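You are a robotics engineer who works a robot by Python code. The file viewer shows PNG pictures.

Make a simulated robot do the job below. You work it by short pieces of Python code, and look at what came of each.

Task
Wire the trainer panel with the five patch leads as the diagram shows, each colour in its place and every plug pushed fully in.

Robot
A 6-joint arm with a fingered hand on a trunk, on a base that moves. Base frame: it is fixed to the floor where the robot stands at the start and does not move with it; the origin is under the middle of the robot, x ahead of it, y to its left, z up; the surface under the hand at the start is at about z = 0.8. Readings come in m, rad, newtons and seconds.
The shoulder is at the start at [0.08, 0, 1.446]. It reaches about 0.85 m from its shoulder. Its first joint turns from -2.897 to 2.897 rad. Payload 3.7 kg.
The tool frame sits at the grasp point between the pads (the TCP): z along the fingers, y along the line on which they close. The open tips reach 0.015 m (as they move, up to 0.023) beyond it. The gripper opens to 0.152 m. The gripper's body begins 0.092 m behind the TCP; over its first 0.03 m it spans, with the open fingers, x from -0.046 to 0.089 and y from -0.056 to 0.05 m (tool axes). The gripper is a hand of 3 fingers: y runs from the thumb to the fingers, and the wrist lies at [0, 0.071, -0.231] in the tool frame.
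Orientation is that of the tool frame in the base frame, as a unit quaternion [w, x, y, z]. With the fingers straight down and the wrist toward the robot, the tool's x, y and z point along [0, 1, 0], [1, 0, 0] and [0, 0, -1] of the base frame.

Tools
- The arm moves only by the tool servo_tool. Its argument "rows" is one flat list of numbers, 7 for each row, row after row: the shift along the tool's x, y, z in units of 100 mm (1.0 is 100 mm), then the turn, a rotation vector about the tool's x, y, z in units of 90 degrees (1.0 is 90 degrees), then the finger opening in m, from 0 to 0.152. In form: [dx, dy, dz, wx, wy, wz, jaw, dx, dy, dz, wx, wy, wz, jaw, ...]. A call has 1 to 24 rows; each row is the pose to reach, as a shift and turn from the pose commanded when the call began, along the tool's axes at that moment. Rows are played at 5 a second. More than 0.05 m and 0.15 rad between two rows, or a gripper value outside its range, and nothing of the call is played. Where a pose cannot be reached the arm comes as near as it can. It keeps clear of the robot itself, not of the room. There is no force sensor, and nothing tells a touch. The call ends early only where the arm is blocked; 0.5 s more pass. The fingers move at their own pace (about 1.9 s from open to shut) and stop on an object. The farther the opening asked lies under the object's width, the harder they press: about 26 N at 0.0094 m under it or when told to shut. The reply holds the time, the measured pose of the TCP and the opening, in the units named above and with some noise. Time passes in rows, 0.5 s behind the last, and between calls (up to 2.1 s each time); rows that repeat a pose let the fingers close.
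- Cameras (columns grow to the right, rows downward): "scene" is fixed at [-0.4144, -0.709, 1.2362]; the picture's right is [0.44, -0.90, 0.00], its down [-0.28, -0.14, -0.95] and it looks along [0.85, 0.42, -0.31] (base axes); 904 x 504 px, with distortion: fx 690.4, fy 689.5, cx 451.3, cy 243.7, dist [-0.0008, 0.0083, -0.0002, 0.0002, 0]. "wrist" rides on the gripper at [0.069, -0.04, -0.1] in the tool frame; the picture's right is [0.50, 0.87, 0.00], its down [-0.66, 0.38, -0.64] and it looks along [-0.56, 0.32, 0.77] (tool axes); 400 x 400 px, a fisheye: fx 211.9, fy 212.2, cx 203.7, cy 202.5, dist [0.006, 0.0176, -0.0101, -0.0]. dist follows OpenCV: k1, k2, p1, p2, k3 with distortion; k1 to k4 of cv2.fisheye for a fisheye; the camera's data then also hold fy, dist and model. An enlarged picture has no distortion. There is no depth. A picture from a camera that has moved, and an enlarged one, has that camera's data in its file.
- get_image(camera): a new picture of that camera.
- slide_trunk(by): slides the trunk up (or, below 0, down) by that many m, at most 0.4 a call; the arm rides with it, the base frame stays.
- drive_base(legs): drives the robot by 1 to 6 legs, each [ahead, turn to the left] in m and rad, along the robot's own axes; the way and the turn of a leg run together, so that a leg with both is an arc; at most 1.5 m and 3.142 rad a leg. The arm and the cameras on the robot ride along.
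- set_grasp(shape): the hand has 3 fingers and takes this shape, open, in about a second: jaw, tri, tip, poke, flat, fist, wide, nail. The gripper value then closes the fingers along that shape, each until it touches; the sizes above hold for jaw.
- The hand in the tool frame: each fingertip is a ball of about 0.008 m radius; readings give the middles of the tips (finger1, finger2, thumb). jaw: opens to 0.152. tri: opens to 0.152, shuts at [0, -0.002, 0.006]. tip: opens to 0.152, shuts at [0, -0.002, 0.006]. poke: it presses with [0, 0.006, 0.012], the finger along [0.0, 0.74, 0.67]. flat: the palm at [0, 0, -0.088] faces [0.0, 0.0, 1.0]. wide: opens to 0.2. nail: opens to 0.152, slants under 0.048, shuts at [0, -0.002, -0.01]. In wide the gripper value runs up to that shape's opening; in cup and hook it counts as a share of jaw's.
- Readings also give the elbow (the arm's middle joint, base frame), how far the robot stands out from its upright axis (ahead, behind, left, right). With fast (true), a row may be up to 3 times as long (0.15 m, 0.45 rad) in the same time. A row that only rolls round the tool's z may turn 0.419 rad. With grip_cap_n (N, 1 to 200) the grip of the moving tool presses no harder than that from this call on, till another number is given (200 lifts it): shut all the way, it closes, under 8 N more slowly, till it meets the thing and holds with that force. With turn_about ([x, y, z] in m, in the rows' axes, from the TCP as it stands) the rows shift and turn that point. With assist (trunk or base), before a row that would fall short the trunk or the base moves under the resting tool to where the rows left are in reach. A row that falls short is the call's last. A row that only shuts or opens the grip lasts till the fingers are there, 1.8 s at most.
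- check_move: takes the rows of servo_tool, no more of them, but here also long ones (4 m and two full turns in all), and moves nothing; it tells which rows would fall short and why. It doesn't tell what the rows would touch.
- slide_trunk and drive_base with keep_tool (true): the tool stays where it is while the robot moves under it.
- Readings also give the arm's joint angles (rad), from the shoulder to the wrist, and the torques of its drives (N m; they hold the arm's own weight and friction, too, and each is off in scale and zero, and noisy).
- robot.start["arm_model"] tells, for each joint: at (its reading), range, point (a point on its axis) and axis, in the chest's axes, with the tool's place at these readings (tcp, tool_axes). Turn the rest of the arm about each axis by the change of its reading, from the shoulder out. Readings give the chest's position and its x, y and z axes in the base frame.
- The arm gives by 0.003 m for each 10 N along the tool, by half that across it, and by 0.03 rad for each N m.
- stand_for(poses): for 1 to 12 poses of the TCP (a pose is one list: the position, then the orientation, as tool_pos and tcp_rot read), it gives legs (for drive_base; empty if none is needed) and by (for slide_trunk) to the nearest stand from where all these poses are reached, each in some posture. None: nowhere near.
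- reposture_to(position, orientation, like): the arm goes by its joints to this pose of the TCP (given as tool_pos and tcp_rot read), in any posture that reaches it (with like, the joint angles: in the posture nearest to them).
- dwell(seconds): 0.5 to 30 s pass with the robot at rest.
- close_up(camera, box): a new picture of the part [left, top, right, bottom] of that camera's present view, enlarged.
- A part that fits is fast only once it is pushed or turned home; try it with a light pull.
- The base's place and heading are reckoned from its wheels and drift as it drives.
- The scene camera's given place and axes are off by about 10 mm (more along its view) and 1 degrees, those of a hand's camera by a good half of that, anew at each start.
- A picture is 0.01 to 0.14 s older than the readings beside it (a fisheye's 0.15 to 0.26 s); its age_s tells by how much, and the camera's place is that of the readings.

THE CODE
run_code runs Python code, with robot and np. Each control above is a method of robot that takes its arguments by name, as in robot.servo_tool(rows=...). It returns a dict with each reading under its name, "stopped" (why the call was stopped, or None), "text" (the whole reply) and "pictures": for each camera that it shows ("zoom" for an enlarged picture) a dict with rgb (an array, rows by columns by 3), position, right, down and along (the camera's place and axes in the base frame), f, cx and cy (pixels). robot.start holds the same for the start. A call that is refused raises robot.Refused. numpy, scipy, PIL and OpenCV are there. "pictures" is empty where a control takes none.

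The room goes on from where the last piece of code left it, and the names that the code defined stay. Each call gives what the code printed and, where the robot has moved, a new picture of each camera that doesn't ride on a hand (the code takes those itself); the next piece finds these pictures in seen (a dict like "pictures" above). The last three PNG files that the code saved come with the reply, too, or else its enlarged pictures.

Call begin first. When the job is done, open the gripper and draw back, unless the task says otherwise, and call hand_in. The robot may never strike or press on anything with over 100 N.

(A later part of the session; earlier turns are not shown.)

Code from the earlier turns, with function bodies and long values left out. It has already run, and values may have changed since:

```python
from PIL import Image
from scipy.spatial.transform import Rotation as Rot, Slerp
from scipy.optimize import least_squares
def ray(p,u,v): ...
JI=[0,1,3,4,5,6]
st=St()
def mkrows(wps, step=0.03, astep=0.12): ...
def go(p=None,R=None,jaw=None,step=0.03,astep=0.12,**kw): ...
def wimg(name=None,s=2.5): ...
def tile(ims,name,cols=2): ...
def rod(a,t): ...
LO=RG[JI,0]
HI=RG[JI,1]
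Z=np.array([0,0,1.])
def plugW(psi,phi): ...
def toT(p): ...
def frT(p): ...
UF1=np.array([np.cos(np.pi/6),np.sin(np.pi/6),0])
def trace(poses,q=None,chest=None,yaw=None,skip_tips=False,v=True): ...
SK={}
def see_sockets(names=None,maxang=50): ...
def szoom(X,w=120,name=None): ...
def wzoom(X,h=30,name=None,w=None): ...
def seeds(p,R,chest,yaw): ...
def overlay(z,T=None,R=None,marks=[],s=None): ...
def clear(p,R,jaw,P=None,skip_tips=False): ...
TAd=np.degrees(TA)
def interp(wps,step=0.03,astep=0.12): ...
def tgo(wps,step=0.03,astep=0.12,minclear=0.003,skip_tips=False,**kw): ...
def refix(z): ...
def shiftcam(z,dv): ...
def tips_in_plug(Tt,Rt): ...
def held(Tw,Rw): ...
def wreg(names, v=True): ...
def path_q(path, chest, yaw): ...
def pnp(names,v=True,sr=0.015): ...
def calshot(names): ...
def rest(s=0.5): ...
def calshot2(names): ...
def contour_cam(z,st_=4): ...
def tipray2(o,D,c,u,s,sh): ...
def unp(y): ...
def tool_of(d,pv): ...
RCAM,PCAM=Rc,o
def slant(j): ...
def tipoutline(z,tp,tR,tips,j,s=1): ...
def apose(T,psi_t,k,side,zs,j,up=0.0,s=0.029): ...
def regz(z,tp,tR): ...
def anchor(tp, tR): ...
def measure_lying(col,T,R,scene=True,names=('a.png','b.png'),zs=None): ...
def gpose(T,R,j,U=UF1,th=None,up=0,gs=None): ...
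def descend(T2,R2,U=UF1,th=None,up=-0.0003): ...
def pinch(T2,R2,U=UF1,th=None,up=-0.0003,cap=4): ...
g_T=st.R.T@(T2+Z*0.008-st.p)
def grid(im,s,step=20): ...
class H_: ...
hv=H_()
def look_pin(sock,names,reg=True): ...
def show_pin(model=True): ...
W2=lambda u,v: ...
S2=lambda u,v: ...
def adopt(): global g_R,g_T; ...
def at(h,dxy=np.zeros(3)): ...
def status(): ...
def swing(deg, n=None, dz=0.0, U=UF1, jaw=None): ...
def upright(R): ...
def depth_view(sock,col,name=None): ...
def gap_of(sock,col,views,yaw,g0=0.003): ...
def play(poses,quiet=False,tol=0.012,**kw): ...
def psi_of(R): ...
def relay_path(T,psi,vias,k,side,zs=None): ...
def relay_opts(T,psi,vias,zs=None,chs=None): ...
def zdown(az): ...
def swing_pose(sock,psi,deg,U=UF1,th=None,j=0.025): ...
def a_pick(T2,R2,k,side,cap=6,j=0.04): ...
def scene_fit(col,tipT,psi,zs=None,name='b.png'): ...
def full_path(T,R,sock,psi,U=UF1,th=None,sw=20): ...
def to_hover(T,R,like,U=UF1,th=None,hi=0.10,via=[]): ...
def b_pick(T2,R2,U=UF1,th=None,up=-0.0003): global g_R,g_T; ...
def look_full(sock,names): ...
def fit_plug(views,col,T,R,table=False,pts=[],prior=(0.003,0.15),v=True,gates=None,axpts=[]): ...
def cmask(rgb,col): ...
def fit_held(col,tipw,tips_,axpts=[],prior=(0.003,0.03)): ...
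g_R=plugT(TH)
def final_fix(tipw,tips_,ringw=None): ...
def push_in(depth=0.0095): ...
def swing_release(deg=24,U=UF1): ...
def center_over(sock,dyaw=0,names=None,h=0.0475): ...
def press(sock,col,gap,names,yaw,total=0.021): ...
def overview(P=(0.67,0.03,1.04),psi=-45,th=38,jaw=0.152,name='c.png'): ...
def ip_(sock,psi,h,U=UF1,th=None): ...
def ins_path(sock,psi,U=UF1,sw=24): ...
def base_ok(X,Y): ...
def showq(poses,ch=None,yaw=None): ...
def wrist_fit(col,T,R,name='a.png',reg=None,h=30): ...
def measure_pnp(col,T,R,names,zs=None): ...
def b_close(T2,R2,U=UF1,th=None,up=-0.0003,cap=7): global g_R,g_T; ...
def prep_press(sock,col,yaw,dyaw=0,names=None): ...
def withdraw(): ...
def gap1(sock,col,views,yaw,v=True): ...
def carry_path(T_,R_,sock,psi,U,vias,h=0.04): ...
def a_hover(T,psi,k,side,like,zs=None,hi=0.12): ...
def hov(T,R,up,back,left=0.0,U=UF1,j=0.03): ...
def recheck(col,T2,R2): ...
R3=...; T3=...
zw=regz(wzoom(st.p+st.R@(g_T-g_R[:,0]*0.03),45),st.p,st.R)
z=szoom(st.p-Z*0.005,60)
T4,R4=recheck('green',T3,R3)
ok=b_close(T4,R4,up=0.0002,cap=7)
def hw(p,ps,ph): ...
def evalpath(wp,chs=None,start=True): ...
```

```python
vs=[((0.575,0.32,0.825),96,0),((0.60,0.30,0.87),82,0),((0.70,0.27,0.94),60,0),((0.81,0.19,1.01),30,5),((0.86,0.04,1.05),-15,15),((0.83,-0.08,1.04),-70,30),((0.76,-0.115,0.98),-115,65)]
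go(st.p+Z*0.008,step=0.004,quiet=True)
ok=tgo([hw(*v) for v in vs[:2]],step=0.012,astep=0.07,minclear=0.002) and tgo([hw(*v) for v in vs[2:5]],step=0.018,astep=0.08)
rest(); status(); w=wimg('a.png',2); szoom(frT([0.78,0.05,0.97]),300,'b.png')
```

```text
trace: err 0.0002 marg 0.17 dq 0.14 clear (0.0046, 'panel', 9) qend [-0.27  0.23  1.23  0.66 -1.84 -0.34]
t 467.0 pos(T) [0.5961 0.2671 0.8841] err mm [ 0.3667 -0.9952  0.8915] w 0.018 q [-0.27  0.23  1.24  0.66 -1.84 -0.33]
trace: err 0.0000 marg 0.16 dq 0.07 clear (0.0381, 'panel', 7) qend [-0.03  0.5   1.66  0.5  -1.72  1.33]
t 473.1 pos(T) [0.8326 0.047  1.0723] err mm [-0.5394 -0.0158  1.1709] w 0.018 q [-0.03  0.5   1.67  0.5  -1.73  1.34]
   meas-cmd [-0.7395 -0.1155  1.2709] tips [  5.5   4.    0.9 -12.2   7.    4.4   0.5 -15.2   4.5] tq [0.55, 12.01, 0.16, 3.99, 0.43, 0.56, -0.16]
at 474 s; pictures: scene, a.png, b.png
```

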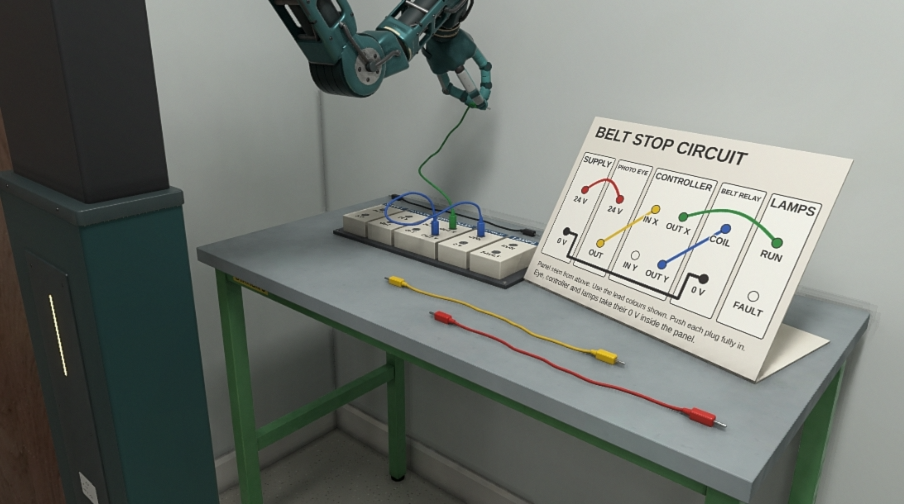

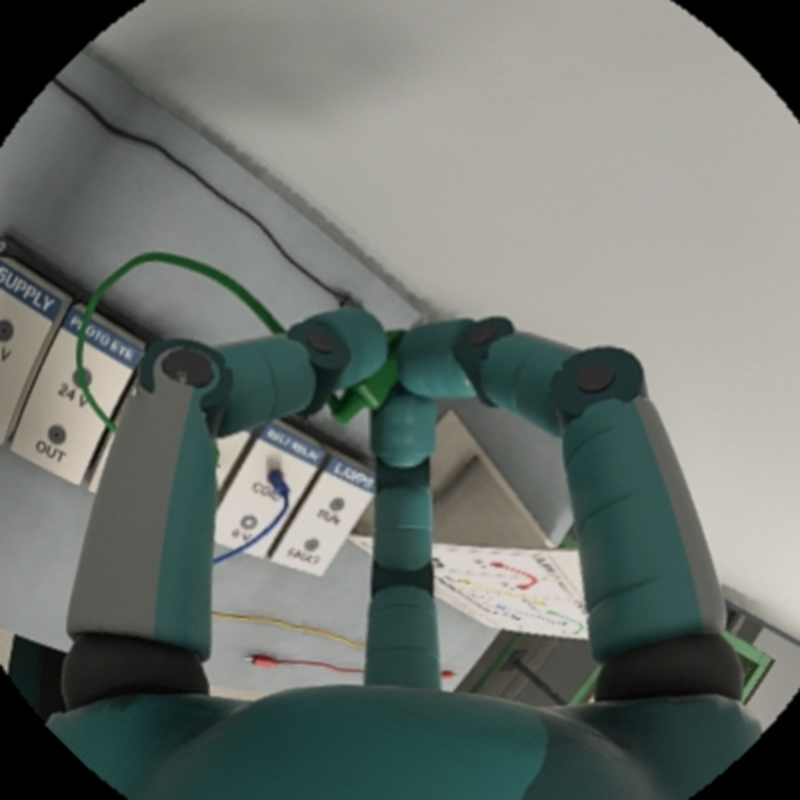

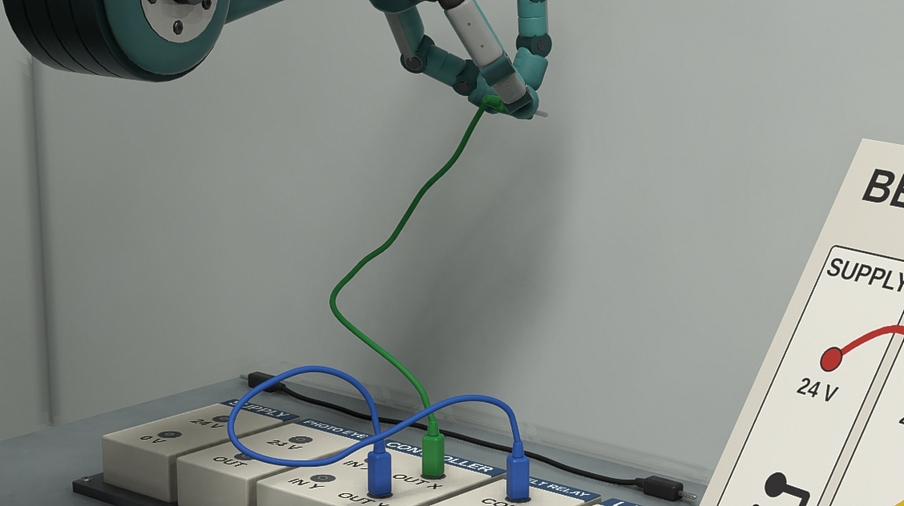

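```python
vs2=[((0.875,-0.06,1.10),-35,28),((0.865,-0.14,1.115),-55,40),((0.80,-0.12,1.05),-95,55),((0.76,-0.11,0.98),-115,70)]
wp=[hw(*v) for v in vs2]+[held(SK['RUN']+Z*h,plugW(-134+TAd,90)) for h in (0.05,0.012)]
evalpath(wp); trace(mkrows(wp,0.018,0.08))
for v in vs2: print(np.linalg.norm(frT(v[0])-plugW(v[1]+TAd,v[2])[:,0]*0.049-(SK['OUTX']+Z*0.036)),clear(*hw(*v)))
```

```text
clear (-0.0034, 'wall', 19)
  1.442 marg 0.16 dq 0.11 worst j5 at 4/27 [ 0.86 -0.05  1.13] [ 0.13  0.78  1.43  0.53 -1.85  1.64] end [ 0.67  0.18  1.27  1.11 -0.84  2.42] min|q5| 0.84
trace: err 0.0000 marg 0.16 dq 0.08 clear (-0.0034, 'wall', 19) qend [ 0.67  0.18  1.27  1.11 -0.84  2.42]
0.27570346123378137 (0.0259, 'wall', 19)
0.31939836669767807 (-0.0034, 'wall', 19)
0.2505730148096389 (0.0536, 'diagram', 1)
0.18974631178161683 (0.0372, 'diagram', 19)
at 474 s; pictures: none, as the robot has not moved
```

```python
vs2=[((0.865,-0.06,1.10),-38,25),((0.84,-0.165,1.115),-65,32),((0.79,-0.13,1.05),-98,55),((0.76,-0.11,0.98),-115,70)]
for v in vs2: print(np.linalg.norm(frT(v[0])-plugW(v[1]+TAd,v[2])[:,0]*0.049-(SK['OUTX']+Z*0.036)),clear(*hw(*v)))
if tgo([hw(*v) for v in vs2[:2]],step=0.015,astep=0.08,minclear=0.02):
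    rest(); z1=szoom(frT([0.78,-0.03,0.99]),330)
    if tgo([hw(*v) for v in vs2[2:]],step=0.015,astep=0.08,minclear=0.015):
        rest(); z2=szoom(frT([0.78,-0.03,0.95]),330); tile([z1['rgb'],z2['rgb']],'b.png'); status(); w=wimg('a.png',2)
```

```text
0.2693049851675195 (0.0377, 'wall', 19)
0.31517877083414997 (0.0245, 'wall', 19)
0.25261145903106075 (0.0554, 'diagram', 0)
0.18974631178161683 (0.0372, 'diagram', 19)
trace: err 0.0002 marg 0.17 dq 0.05 clear (0.0245, 'wall', 19) qend [ 0.27  0.81  1.45  0.41 -1.8   1.99]
t 476.9 pos(T) [ 0.8284 -0.1479  1.1443] err mm [-3.205  -0.5622  0.9601] w 0.018 q [ 0.28  0.81  1.47  0.42 -1.81  2.  ]
trace: err 0.0000 marg 0.23 dq 0.07 clear (0.0269, 'wall', 19) qend [ 0.45  0.42  1.59  0.6  -1.34  2.78]
t 480.9 pos(T) [ 0.7586 -0.1126  1.018 ] err mm [-1.1307 -1.0696  3.0914] w 0.018 q [ 0.45  0.41  1.62  0.6  -1.35  2.78]
   meas-cmd [-1.9291 -0.0683  3.4914] tips [  5.5   4.    0.9 -12.2   7.    4.4   0.5 -15.2   4.5] tq [0.35, 11.67, 0.36, 4.17, 0.78, 0.46, -0.07]
at 481 s; pictures: scene, b.png, a.png
```

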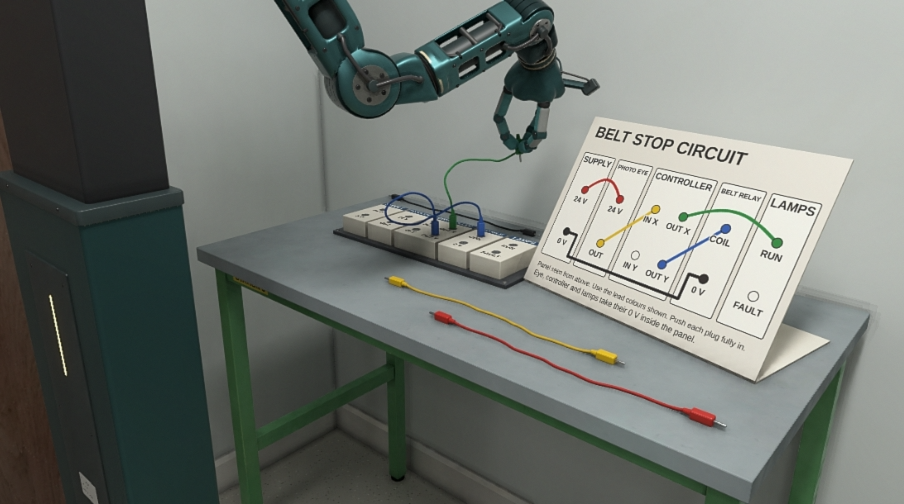

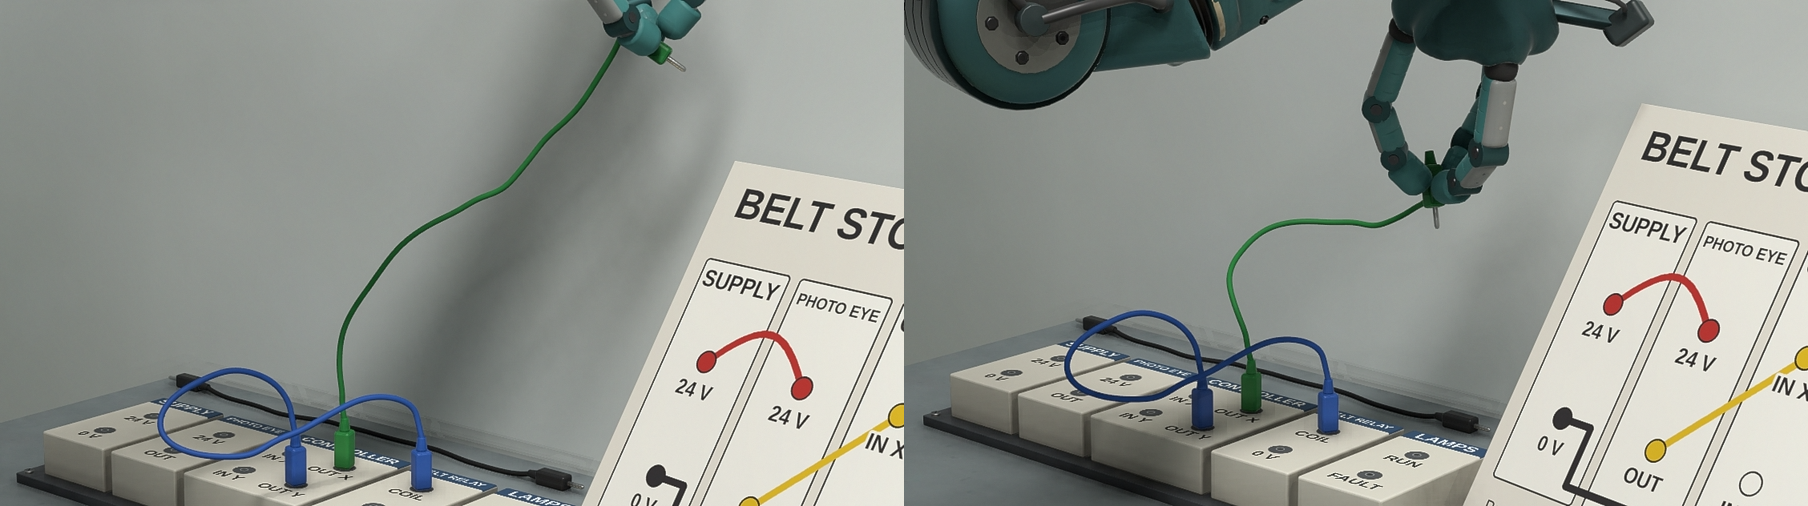

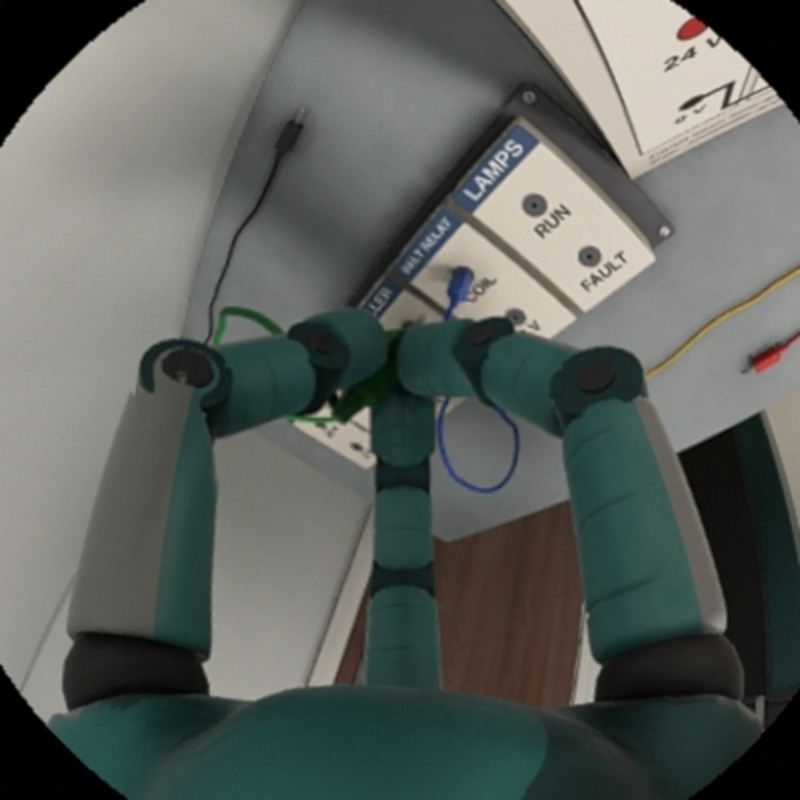

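```python
Rv=plugW(-134+TAd,90); hv.Rv=Rv
ok=tgo([held(SK['RUN']+Z*0.06+frT([0,0.005,0]),Rv),held(SK['RUN']+Z*0.016,Rv)],step=0.012,astep=0.07,minclear=0.008); rest(); status()
NM=['RUN','FAULT','B0','INX','INY','P24','POUT']
look_full('RUN',NM); show_pin(True); w=wimg('c.png',2)
```

```text
trace: err 0.0000 marg 0.22 dq 0.06 clear (0.0199, 'diagram', 14) qend [ 0.67  0.18  1.29  1.1  -0.85  2.44]
t 484.1 pos(T) [ 0.7159 -0.1362  0.8926] err mm [-0.2419 -0.8017  2.3631] w 0.018 q [ 0.68  0.17  1.32  1.09 -0.85  2.46]
   meas-cmd [-0.4418 -0.7014  2.5631] tips [  5.5   4.    0.9 -12.2   7.    4.4   0.5 -15.2   4.5] tq [0.08, 8.74, 0.25, 3.89, 0.99, 0.18, 0.04]
pnp ['RUN', 'B0', 'POUT'] rot(T) deg [ 2.776  -8.4013 -3.3994] cam shift [-26.5324 -15.3419  -2.742 ] rms mrad 1.25 tcp true-cmd (T) [-12.8932 -14.9417   7.7813]
at 485 s; pictures: scene, a.png, b.png, c.png
```

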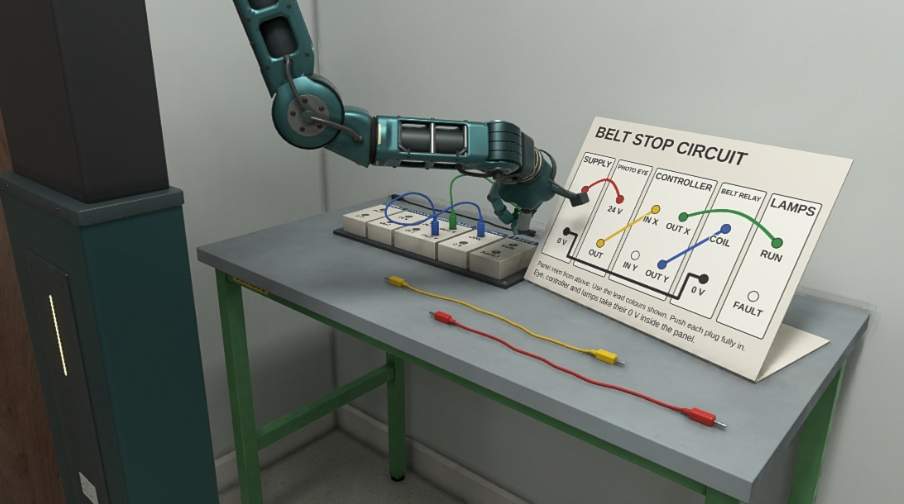

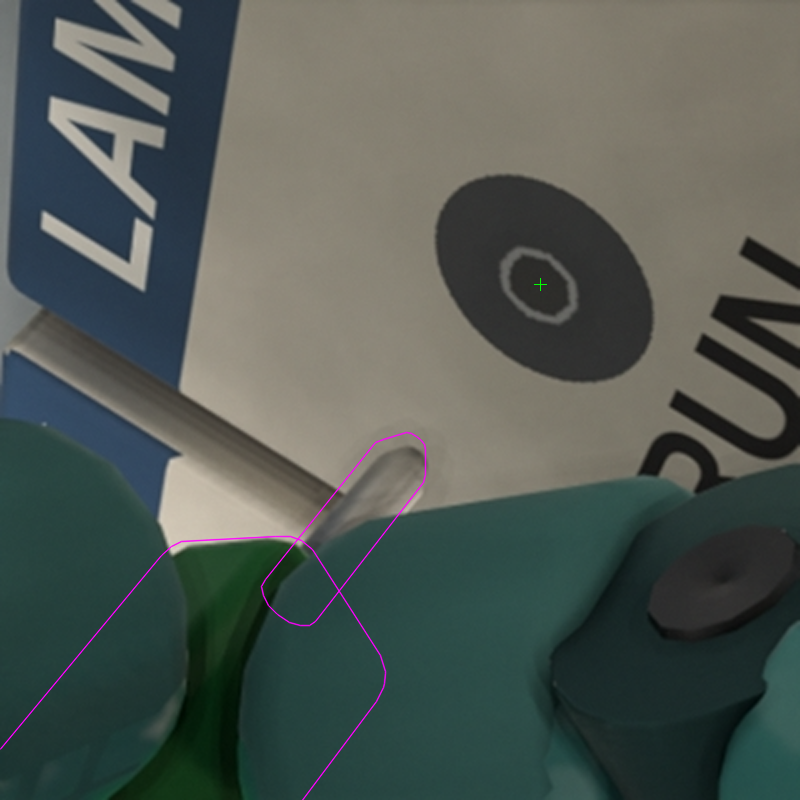

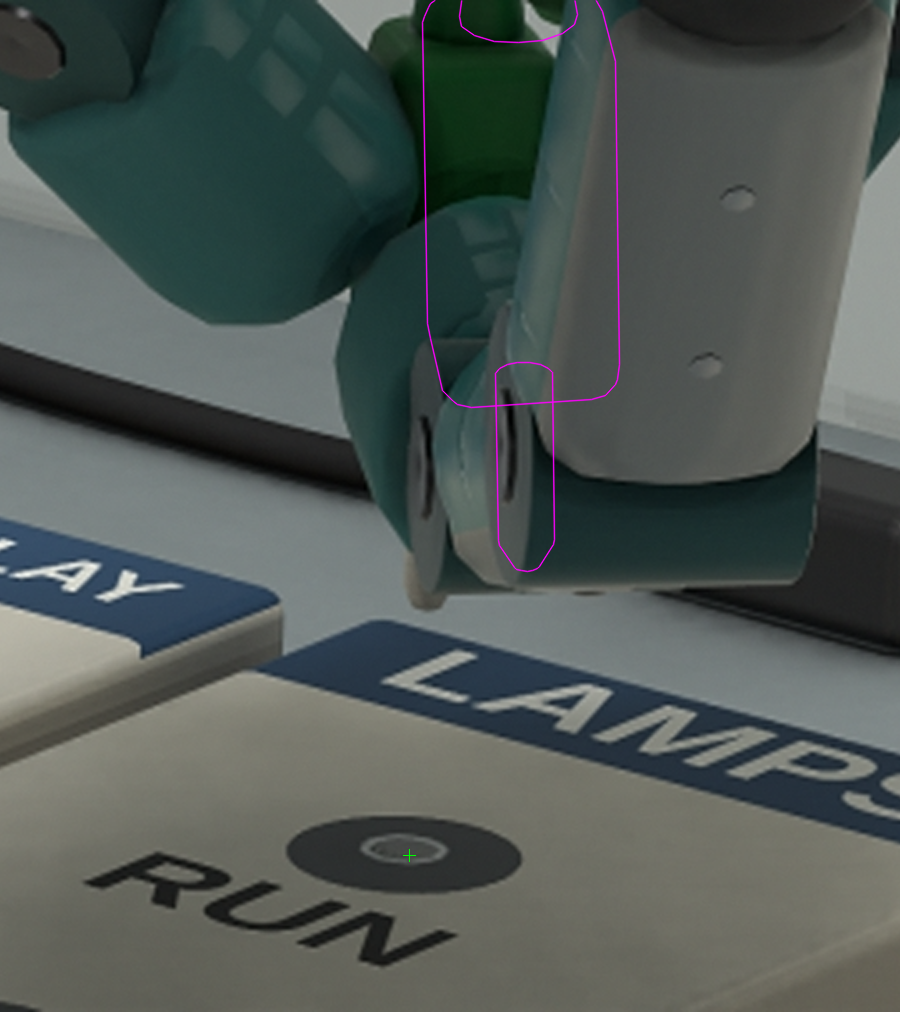

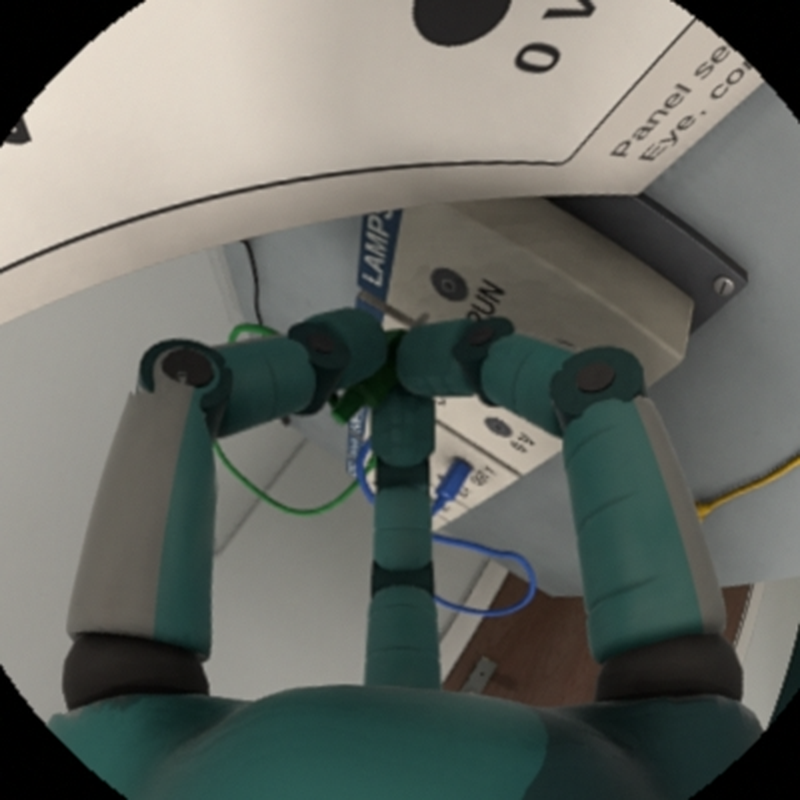

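```python
def pnp(names,v=True,sr=0.015):
    o=see_sockets(names,maxang=62)
    if len(o)<1: print('few',list(o)); return None
    x0=list(o.values())[0]; P0,R0=x0['pos'],x0['R']
    # gross outliers: compare each ray with the readings' prediction
    E={}
    for n,a in o.items():
        d=R0@a['d']; e=SK[n]-P0; E[n]=e-d*(e@d)
    o={n:a for n,a in o.items() if np.linalg.norm(E[n])<0.007}
    while True:
        if len(o)<1: print('few'); return None
        s_r=sr if len(o)>=4 else (0.005 if len(o)==3 else 0.003)
        def f(x):
            R=Rot.from_rotvec(x[:3]).as_matrix()@R0; res=[]
            for n,a in o.items():
                d=R.T@(SK[n]-P0-x[3:]); res+=list((d/np.linalg.norm(d)-a['d'])/0.0007)
            return np.r_[res,x[:3]/s_r,x[3:]/(0.01 if len(o)>=3 else 0.002)]
        s=least_squares(f,np.zeros(6),x_scale=0.001); rms=np.sqrt(np.mean(s.fun[:-6]**2))*0.7
        if (rms<0.6 and np.abs(s.x[:3]).max()<0.015) or len(o)<=2: break
        med=np.median(np.array([E[n] for n in o]),0); bad=max(o,key=lambda n:np.linalg.norm(E[n]-med)); print('drop',bad); o.pop(bad)
    R=Rot.from_rotvec(s.x[:3]).as_matrix()@R0; P=P0+s.x[3:]; tR=R@RCAM.T; tp=P-tR@PCAM
    if v: print('pnp',list(o),'rot(T) deg',np.degrees(toT(s.x[:3])),'cam shift',toT(s.x[3:])*1000,'rms mrad %.2f'%rms,'tcp true-cmd (T)',toT(tp-st.p)*1000)
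    return tp,tR
NM=['RUN','B0']
look_full('RUN',NM); show_pin(True); tile([overlay(hv.extra[0],hv.T,hv.R,s=1),overlay(hv.extra[1],hv.T,hv.R,s=1)[:400,252:652]],'c.png')
```

```text
pnp ['RUN', 'B0'] rot(T) deg [ 0.0255  0.0297 -0.0081] cam shift [-0.0973 -1.6094  0.3221] rms mrad 0.07 tcp true-cmd (T) [-0.3858 -2.2218  2.0749]
at 486 s; pictures: scene, a.png, b.png, c.png
```

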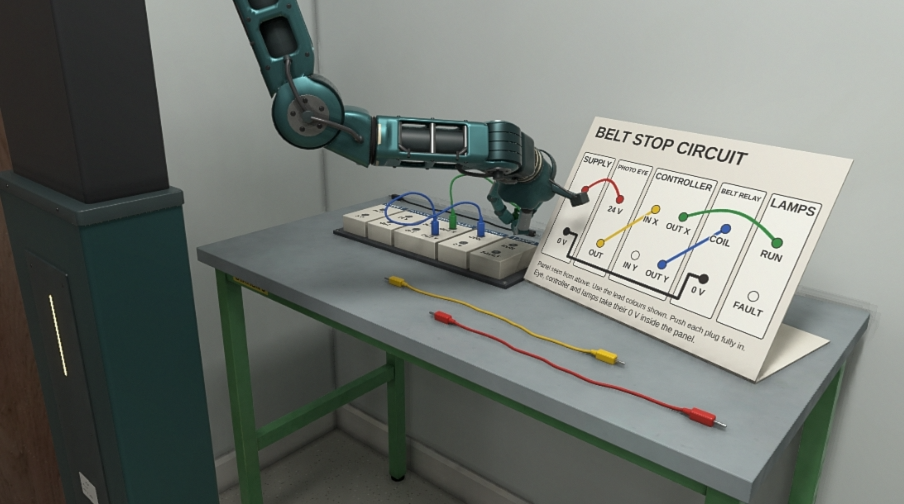

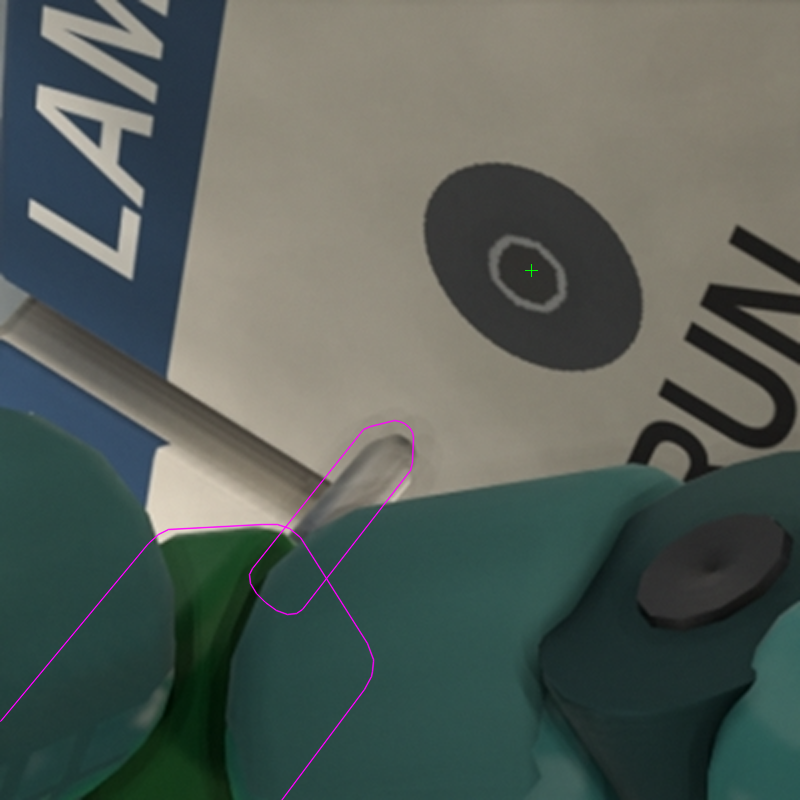

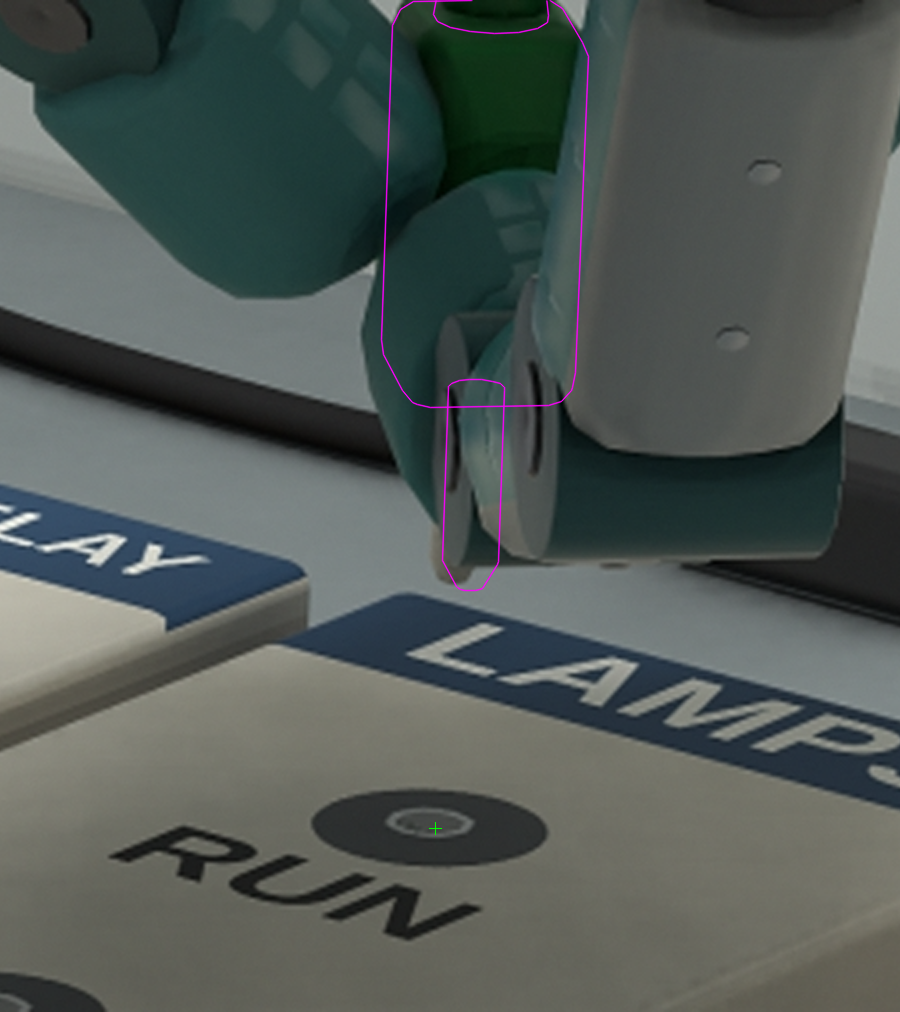

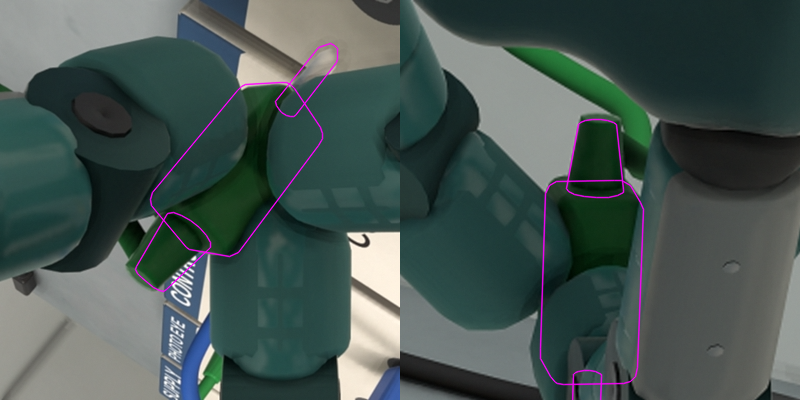

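```python
if fit_held('green',(404,447),(456,581)):
    adopt(); ps=mkrows([at(0.008),at(0.002)],0.002,0.02); trace(ps); print(clear(*at(-0.0095),skip_tips=True),clear(*at(-0.0095)))
    play(ps); look_pin('RUN',NM); show_pin()
```

```text
tip-socket (T) mm [-0.9575 -1.6795 18.4245] miss [0.02 0.02]
fit n [58, 18, 110, 56] rms mm 0.19 tip(T) [ 0.7243 -0.1273  0.8601] psi_t 173.4 a(T) [-0.0388  0.0045 -0.9992]
fit tip-socket (T) [-0.8708 -1.4551 18.201 ] axis(T) [-0.0388  0.0045 -0.9992] turn in hand deg [-3.8174 -1.239  -1.8669]
anchor shift(T) mm [-0.3858 -2.2218  2.0749] deg [-0.082   0.0312 -0.2756]
trace: err 0.0001 marg 0.57 dq 0.03 clear (0.0152, 'panel', 0) qend [ 0.68  0.17  1.22  1.22 -0.81  2.3 ]
(0.0135, 'panel', 2) (0.0037, 'panel', 0)
t 488.0 pos(T) [ 0.715  -0.1358  0.8747] err mm [-0.1439  0.1995 -1.0949] w 0.018 q [ 0.68  0.17  1.23  1.21 -0.81  2.3 ]
pnp ['B0'] rot(T) deg [-0.0085 -0.0004  0.0012] cam shift [-0.0343 -0.1354 -0.2844] rms mrad 0.00 tcp true-cmd (T) [-0.1189  0.1643 -0.6608]
at 489 s; pictures: scene, c.png, a.png, b.png
```

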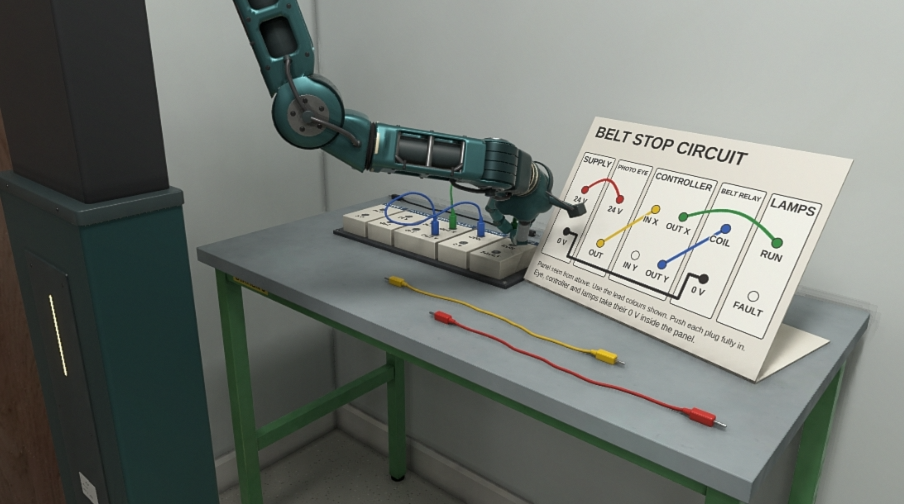

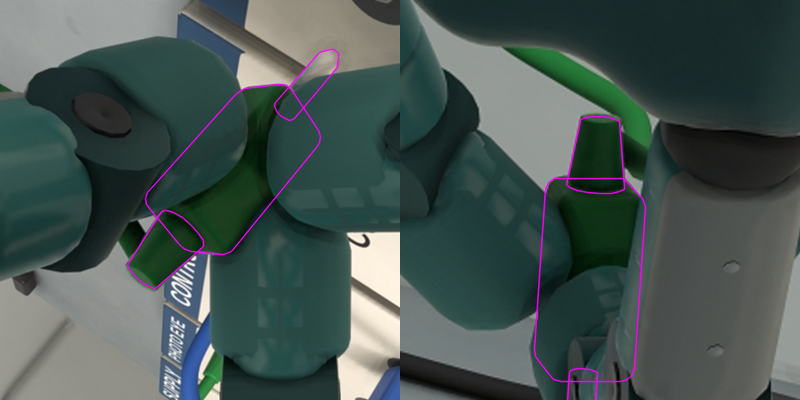

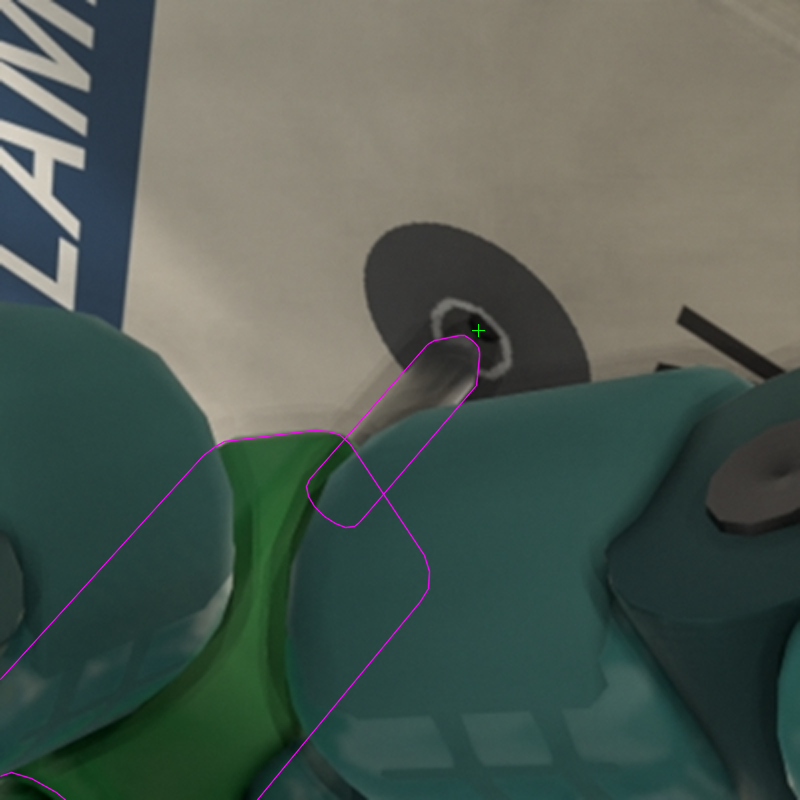

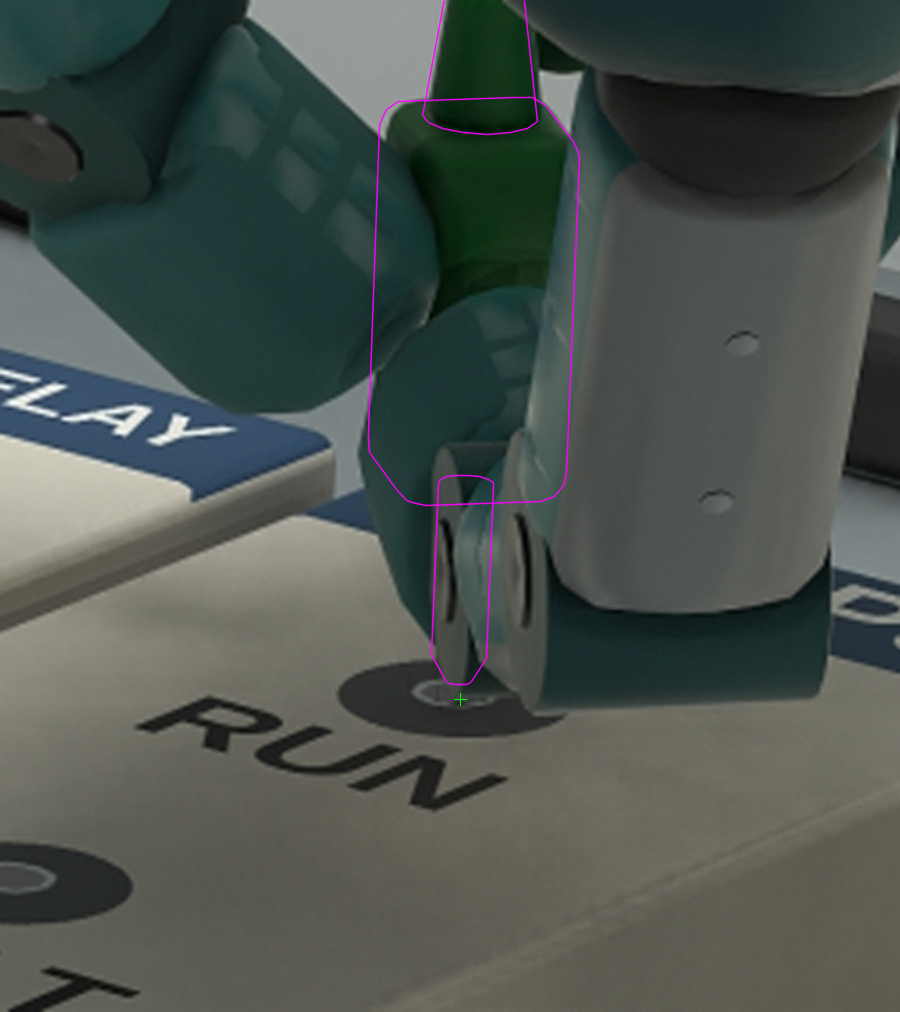

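```python
def final_fit(col,tipw,ringw,apply=False):
    o,d=ray(*W2(*ringw)); e=SK[hv.sock]+Z*0.0003-o; dv=e-d*(e@d); zw=shiftcam(hv.zw,dv); zs2=szoom(hv.tp+Z*0.003,70)
    T,R=fit_plug([zw,zs2],col,hv.T+dv,hv.R,pts=[(zw,)+W2(*tipw)[1:]],prior=(0.003,0.003),gates=((0.0015,0.0003),(0.001,0.0002),(0.0006,0.0002)))
    e=T-(st.p+st.R@g_T); print('tip-socket (T) mm',toT(T-SK[hv.sock])*1000,'cmd error',toT(e)*1000)
    Image.fromarray(overlay(zw,T,R,marks=[SK[hv.sock]],s=2)).save('a.png'); Image.fromarray(overlay(zs2,T,R,marks=[SK[hv.sock]],s=2)[:,454:1354]).save('b.png')
    if apply: st.p=st.p+e
    return e
e=final_fit('green',(467,348),(472,338))
```

```text
fit n [62, 126] rms mm 0.19 tip(T) [ 0.725  -0.1258  0.843 ] psi_t 54.9 a(T) [ 0.0116  0.0165 -0.9998]
tip-socket (T) mm [-0.1735  0.0467  1.0568] cmd error [-0.1735  0.0467 -0.9432]
at 489 s; pictures: a.png, b.png
```

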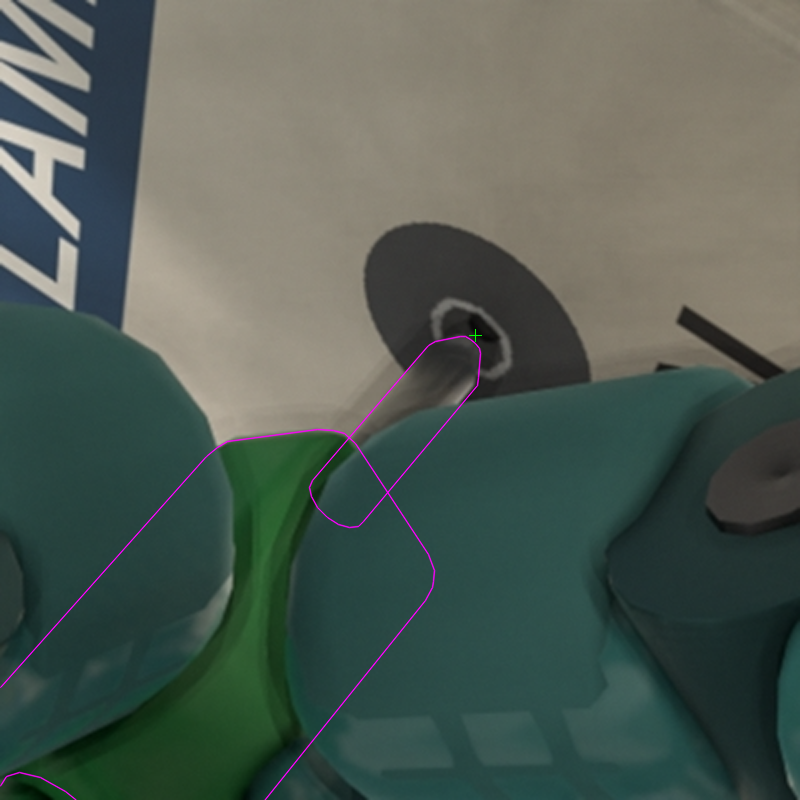

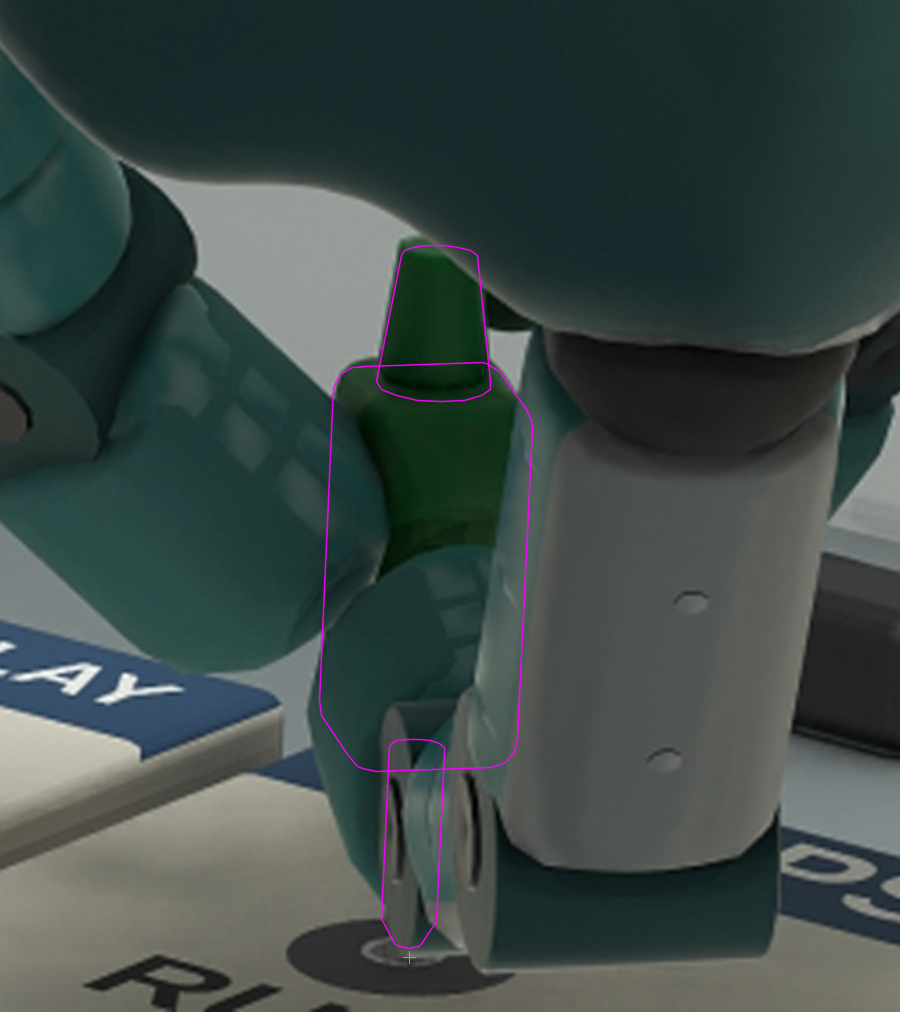

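```python
st.p=st.p+e; push_in()
```

```text
meas-cmd [0.4591 2.0985 1.3051] tips [  5.5   4.    0.9 -12.2   7.    4.4   0.5 -15.2   4.5] tq [-0.29, 7.66, -0.25, 3.08, 0.44, 0.03, -0.07]
at 492 s; pictures: scene, a.png
```

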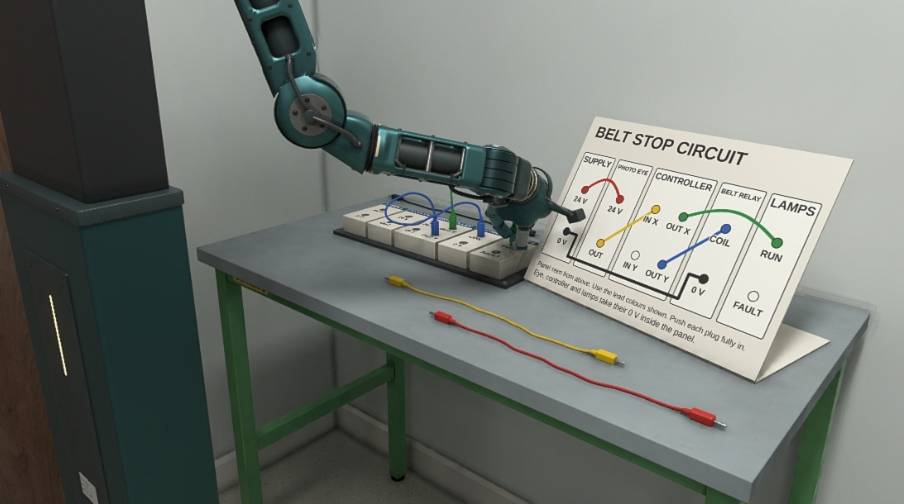

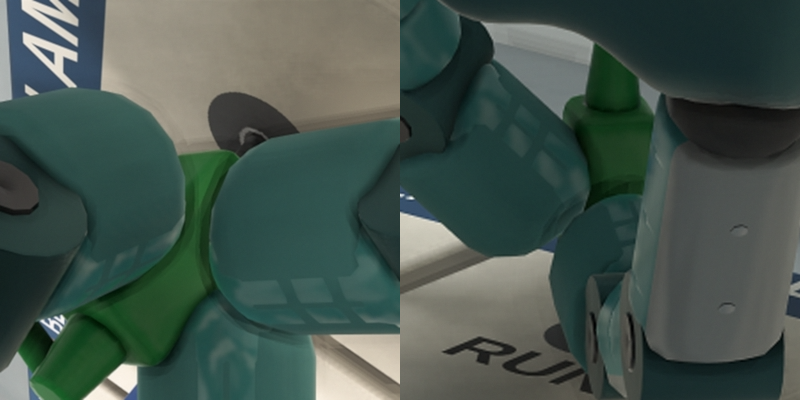

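```python
ps=swing(24,dz=0.001); trace(ps); print(min(clear(*p,skip_tips=True) for p in ps), clear(ps[-1][0],ps[-1][1],0.03,skip_tips=True))
for dy in (0,15,30,45,60,75):
    Ru=rod(Z,np.radians(dy))@upright(ps[-1][1]); pth=interp([ps[-1][:2]+(0.03,),(SK['RUN']+Z*0.036,ps[-1][1],0.03),(SK['RUN']+Z*0.0475,Ru,0.03),(SK['RUN']+Z*0.04,Ru,0.0)],0.01,0.05)
    print(dy,min(clear(*p,skip_tips=True) for p in pth),[(round(float(m),2),np.round(Q[-1],2)) for m,dq,Q in path_q(pth,st.chest,st.yaw) if Q[0][3]>0])
```

```text
trace: err 0.0000 marg 0.17 dq 0.08 clear (0.0048, 'panel', 0) qend [ 0.46  0.18  1.4   0.44 -0.8   2.83]
(0.0129, 'diagram', 15) (0.0211, 'diagram', 15)
0 (0.019, 'diagram', 19) [(-0.09, array([ 0.29,  0.29,  1.37,  0.03, -0.96,  3.09]))]
15 (0.0033, 'diagram', 19) [(0.11, array([ 0.33,  0.3 ,  1.35,  0.26, -1.  ,  2.73]))]
30 (-0.0091, 'diagram', 19) [(0.11, array([ 0.37,  0.33,  1.31,  0.45, -1.09,  2.39]))]
45 (-0.0091, 'diagram', 19) [(0.11, array([ 0.4 ,  0.37,  1.24,  0.59, -1.22,  2.1 ]))]
60 (-0.0098, 'diagram', 19) [(0.11, array([ 0.42,  0.43,  1.15,  0.67, -1.36,  1.84]))]
75 (-0.0106, 'diagram', 19) [(0.11, array([ 0.43,  0.5 ,  1.03,  0.7 , -1.49,  1.6 ]))]
at 492 s; pictures: none, as the robot has not moved
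```

```python
U0=upright(ps[-1][1]); lean_ax=ps[-1][1]@np.cross(Z,UF1)
for cz in (1.442,1.38,1.32):
  for dy in (0,4,8):
    for lean in (0,4):
        Ru=rod(Z,np.radians(dy))@rod(lean_ax,-np.radians(lean))@U0
        print(cz,dy,lean,clear(SK['RUN']+Z*0.04,Ru,0.03,skip_tips=True),[np.round(q,2) for q in seeds(SK['RUN']+Z*0.0475,Ru,np.r_[st.chest[:2],cz],st.yaw) if q[4]<0])
```

```text
1.442 0 0 (0.019, 'diagram', 19) [array([ 0.29,  0.29,  1.4 ,  0.03, -0.99,  3.09])]
1.442 0 4 (0.0207, 'diagram', 19) [array([ 0.32,  0.26,  1.42,  0.12, -0.96,  3.05])]
1.442 4 0 (0.0146, 'diagram', 19) [array([ 0.3 ,  0.29,  1.4 ,  0.09, -0.99,  3.  ])]
1.442 4 4 (0.0159, 'diagram', 19) [array([ 0.34,  0.27,  1.41,  0.19, -0.97,  2.95])]
1.442 8 0 (0.0103, 'diagram', 19) [array([ 0.31,  0.29,  1.39,  0.16, -1.  ,  2.9 ])]
1.442 8 4 (0.0112, 'diagram', 19) [array([ 0.35,  0.28,  1.4 ,  0.25, -0.98,  2.85])]
1.38 0 0 (0.019, 'diagram', 19) [array([ 0.29,  0.31,  1.61,  0.03, -1.22,  3.1 ])]
1.38 0 4 (0.0207, 'diagram', 19) [array([ 0.32,  0.28,  1.63,  0.11, -1.19,  3.08])]
1.38 4 0 (0.0146, 'diagram', 19) [array([ 0.3 ,  0.31,  1.61,  0.08, -1.22,  3.02])]
1.38 4 4 (0.0159, 'diagram', 19) [array([ 0.34,  0.29,  1.62,  0.17, -1.19,  3.  ])]
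1.38 8 0 (0.0103, 'diagram', 19) [array([ 0.31,  0.31,  1.6 ,  0.14, -1.23,  2.94])]
1.38 8 4 (0.0112, 'diagram', 19) [array([ 0.35,  0.29,  1.61,  0.22, -1.21,  2.91])]
1.32 0 0 (0.019, 'diagram', 19) [array([ 0.29,  0.36,  1.76,  0.03, -1.42,  3.11])]
1.32 0 4 (0.0207, 'diagram', 19) [array([ 0.32,  0.34,  1.79,  0.1 , -1.39,  3.1 ])]
1.32 4 0 (0.0146, 'diagram', 19) [array([ 0.3 ,  0.36,  1.76,  0.08, -1.43,  3.04])]
1.32 4 4 (0.0159, 'diagram', 19) [array([ 0.34,  0.34,  1.78,  0.16, -1.4 ,  3.03])]
1.32 8 0 (0.0103, 'diagram', 19) [array([ 0.31,  0.36,  1.76,  0.13, -1.43,  2.97])]
1.32 8 4 (0.0112, 'diagram', 19) [array([ 0.35,  0.35,  1.77,  0.21, -1.41,  2.96])]
at 492 s; pictures: none, as the robot has not moved
```

```python
if swing_release(24):
    gap,nm=prep_press('RUN','green',-134,dyaw=7); print(st.q[JI]); szoom(st.p+st.R@PCAM,160,'c.png')
```

```text
trace: err 0.0000 marg 0.17 dq 0.08 clear (0.0048, 'panel', 0) qend [ 0.46  0.18  1.4   0.44 -0.8   2.83]
t 494.4 pos(T) [ 0.7145 -0.133   0.8697] err mm [-0.5843  2.4706 -0.2073] w 0.0176 q [ 0.46  0.17  1.42  0.44 -0.8   2.84]
trace: err 0.0001 marg 0.08 dq 0.05 clear (0.0092, 'panel', 0) qend [ 0.31  0.29  1.4   0.14 -1.01  2.92]
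t 499.3 pos(T) [ 0.7256 -0.1254  0.8901] err mm [0.5013 0.2553 0.7046] w 0.03 q [ 0.31  0.28  1.42  0.14 -1.01  2.92]
pnp ['S24', 'S0', 'P24', 'POUT'] rot(T) deg [-0.004  -0.0832  0.0634] cam shift [ 0.1295 -0.2152  0.4909] rms mrad 0.05 tcp true-cmd (T) [-0.2687  0.1143  0.883 ]
anchor shift(T) mm [-0.2687  0.1143  0.883 ] deg [-0.0588 -0.3558  0.2213]
   gap mm 6.96 off [0.4573 0.786 ] axis [ 0.0039  0.0085 -1.    ]
[ 0.312  0.281  1.417  0.145 -1.007  2.918]
at 500 s; pictures: scene, a.png, b.png, c.png
```

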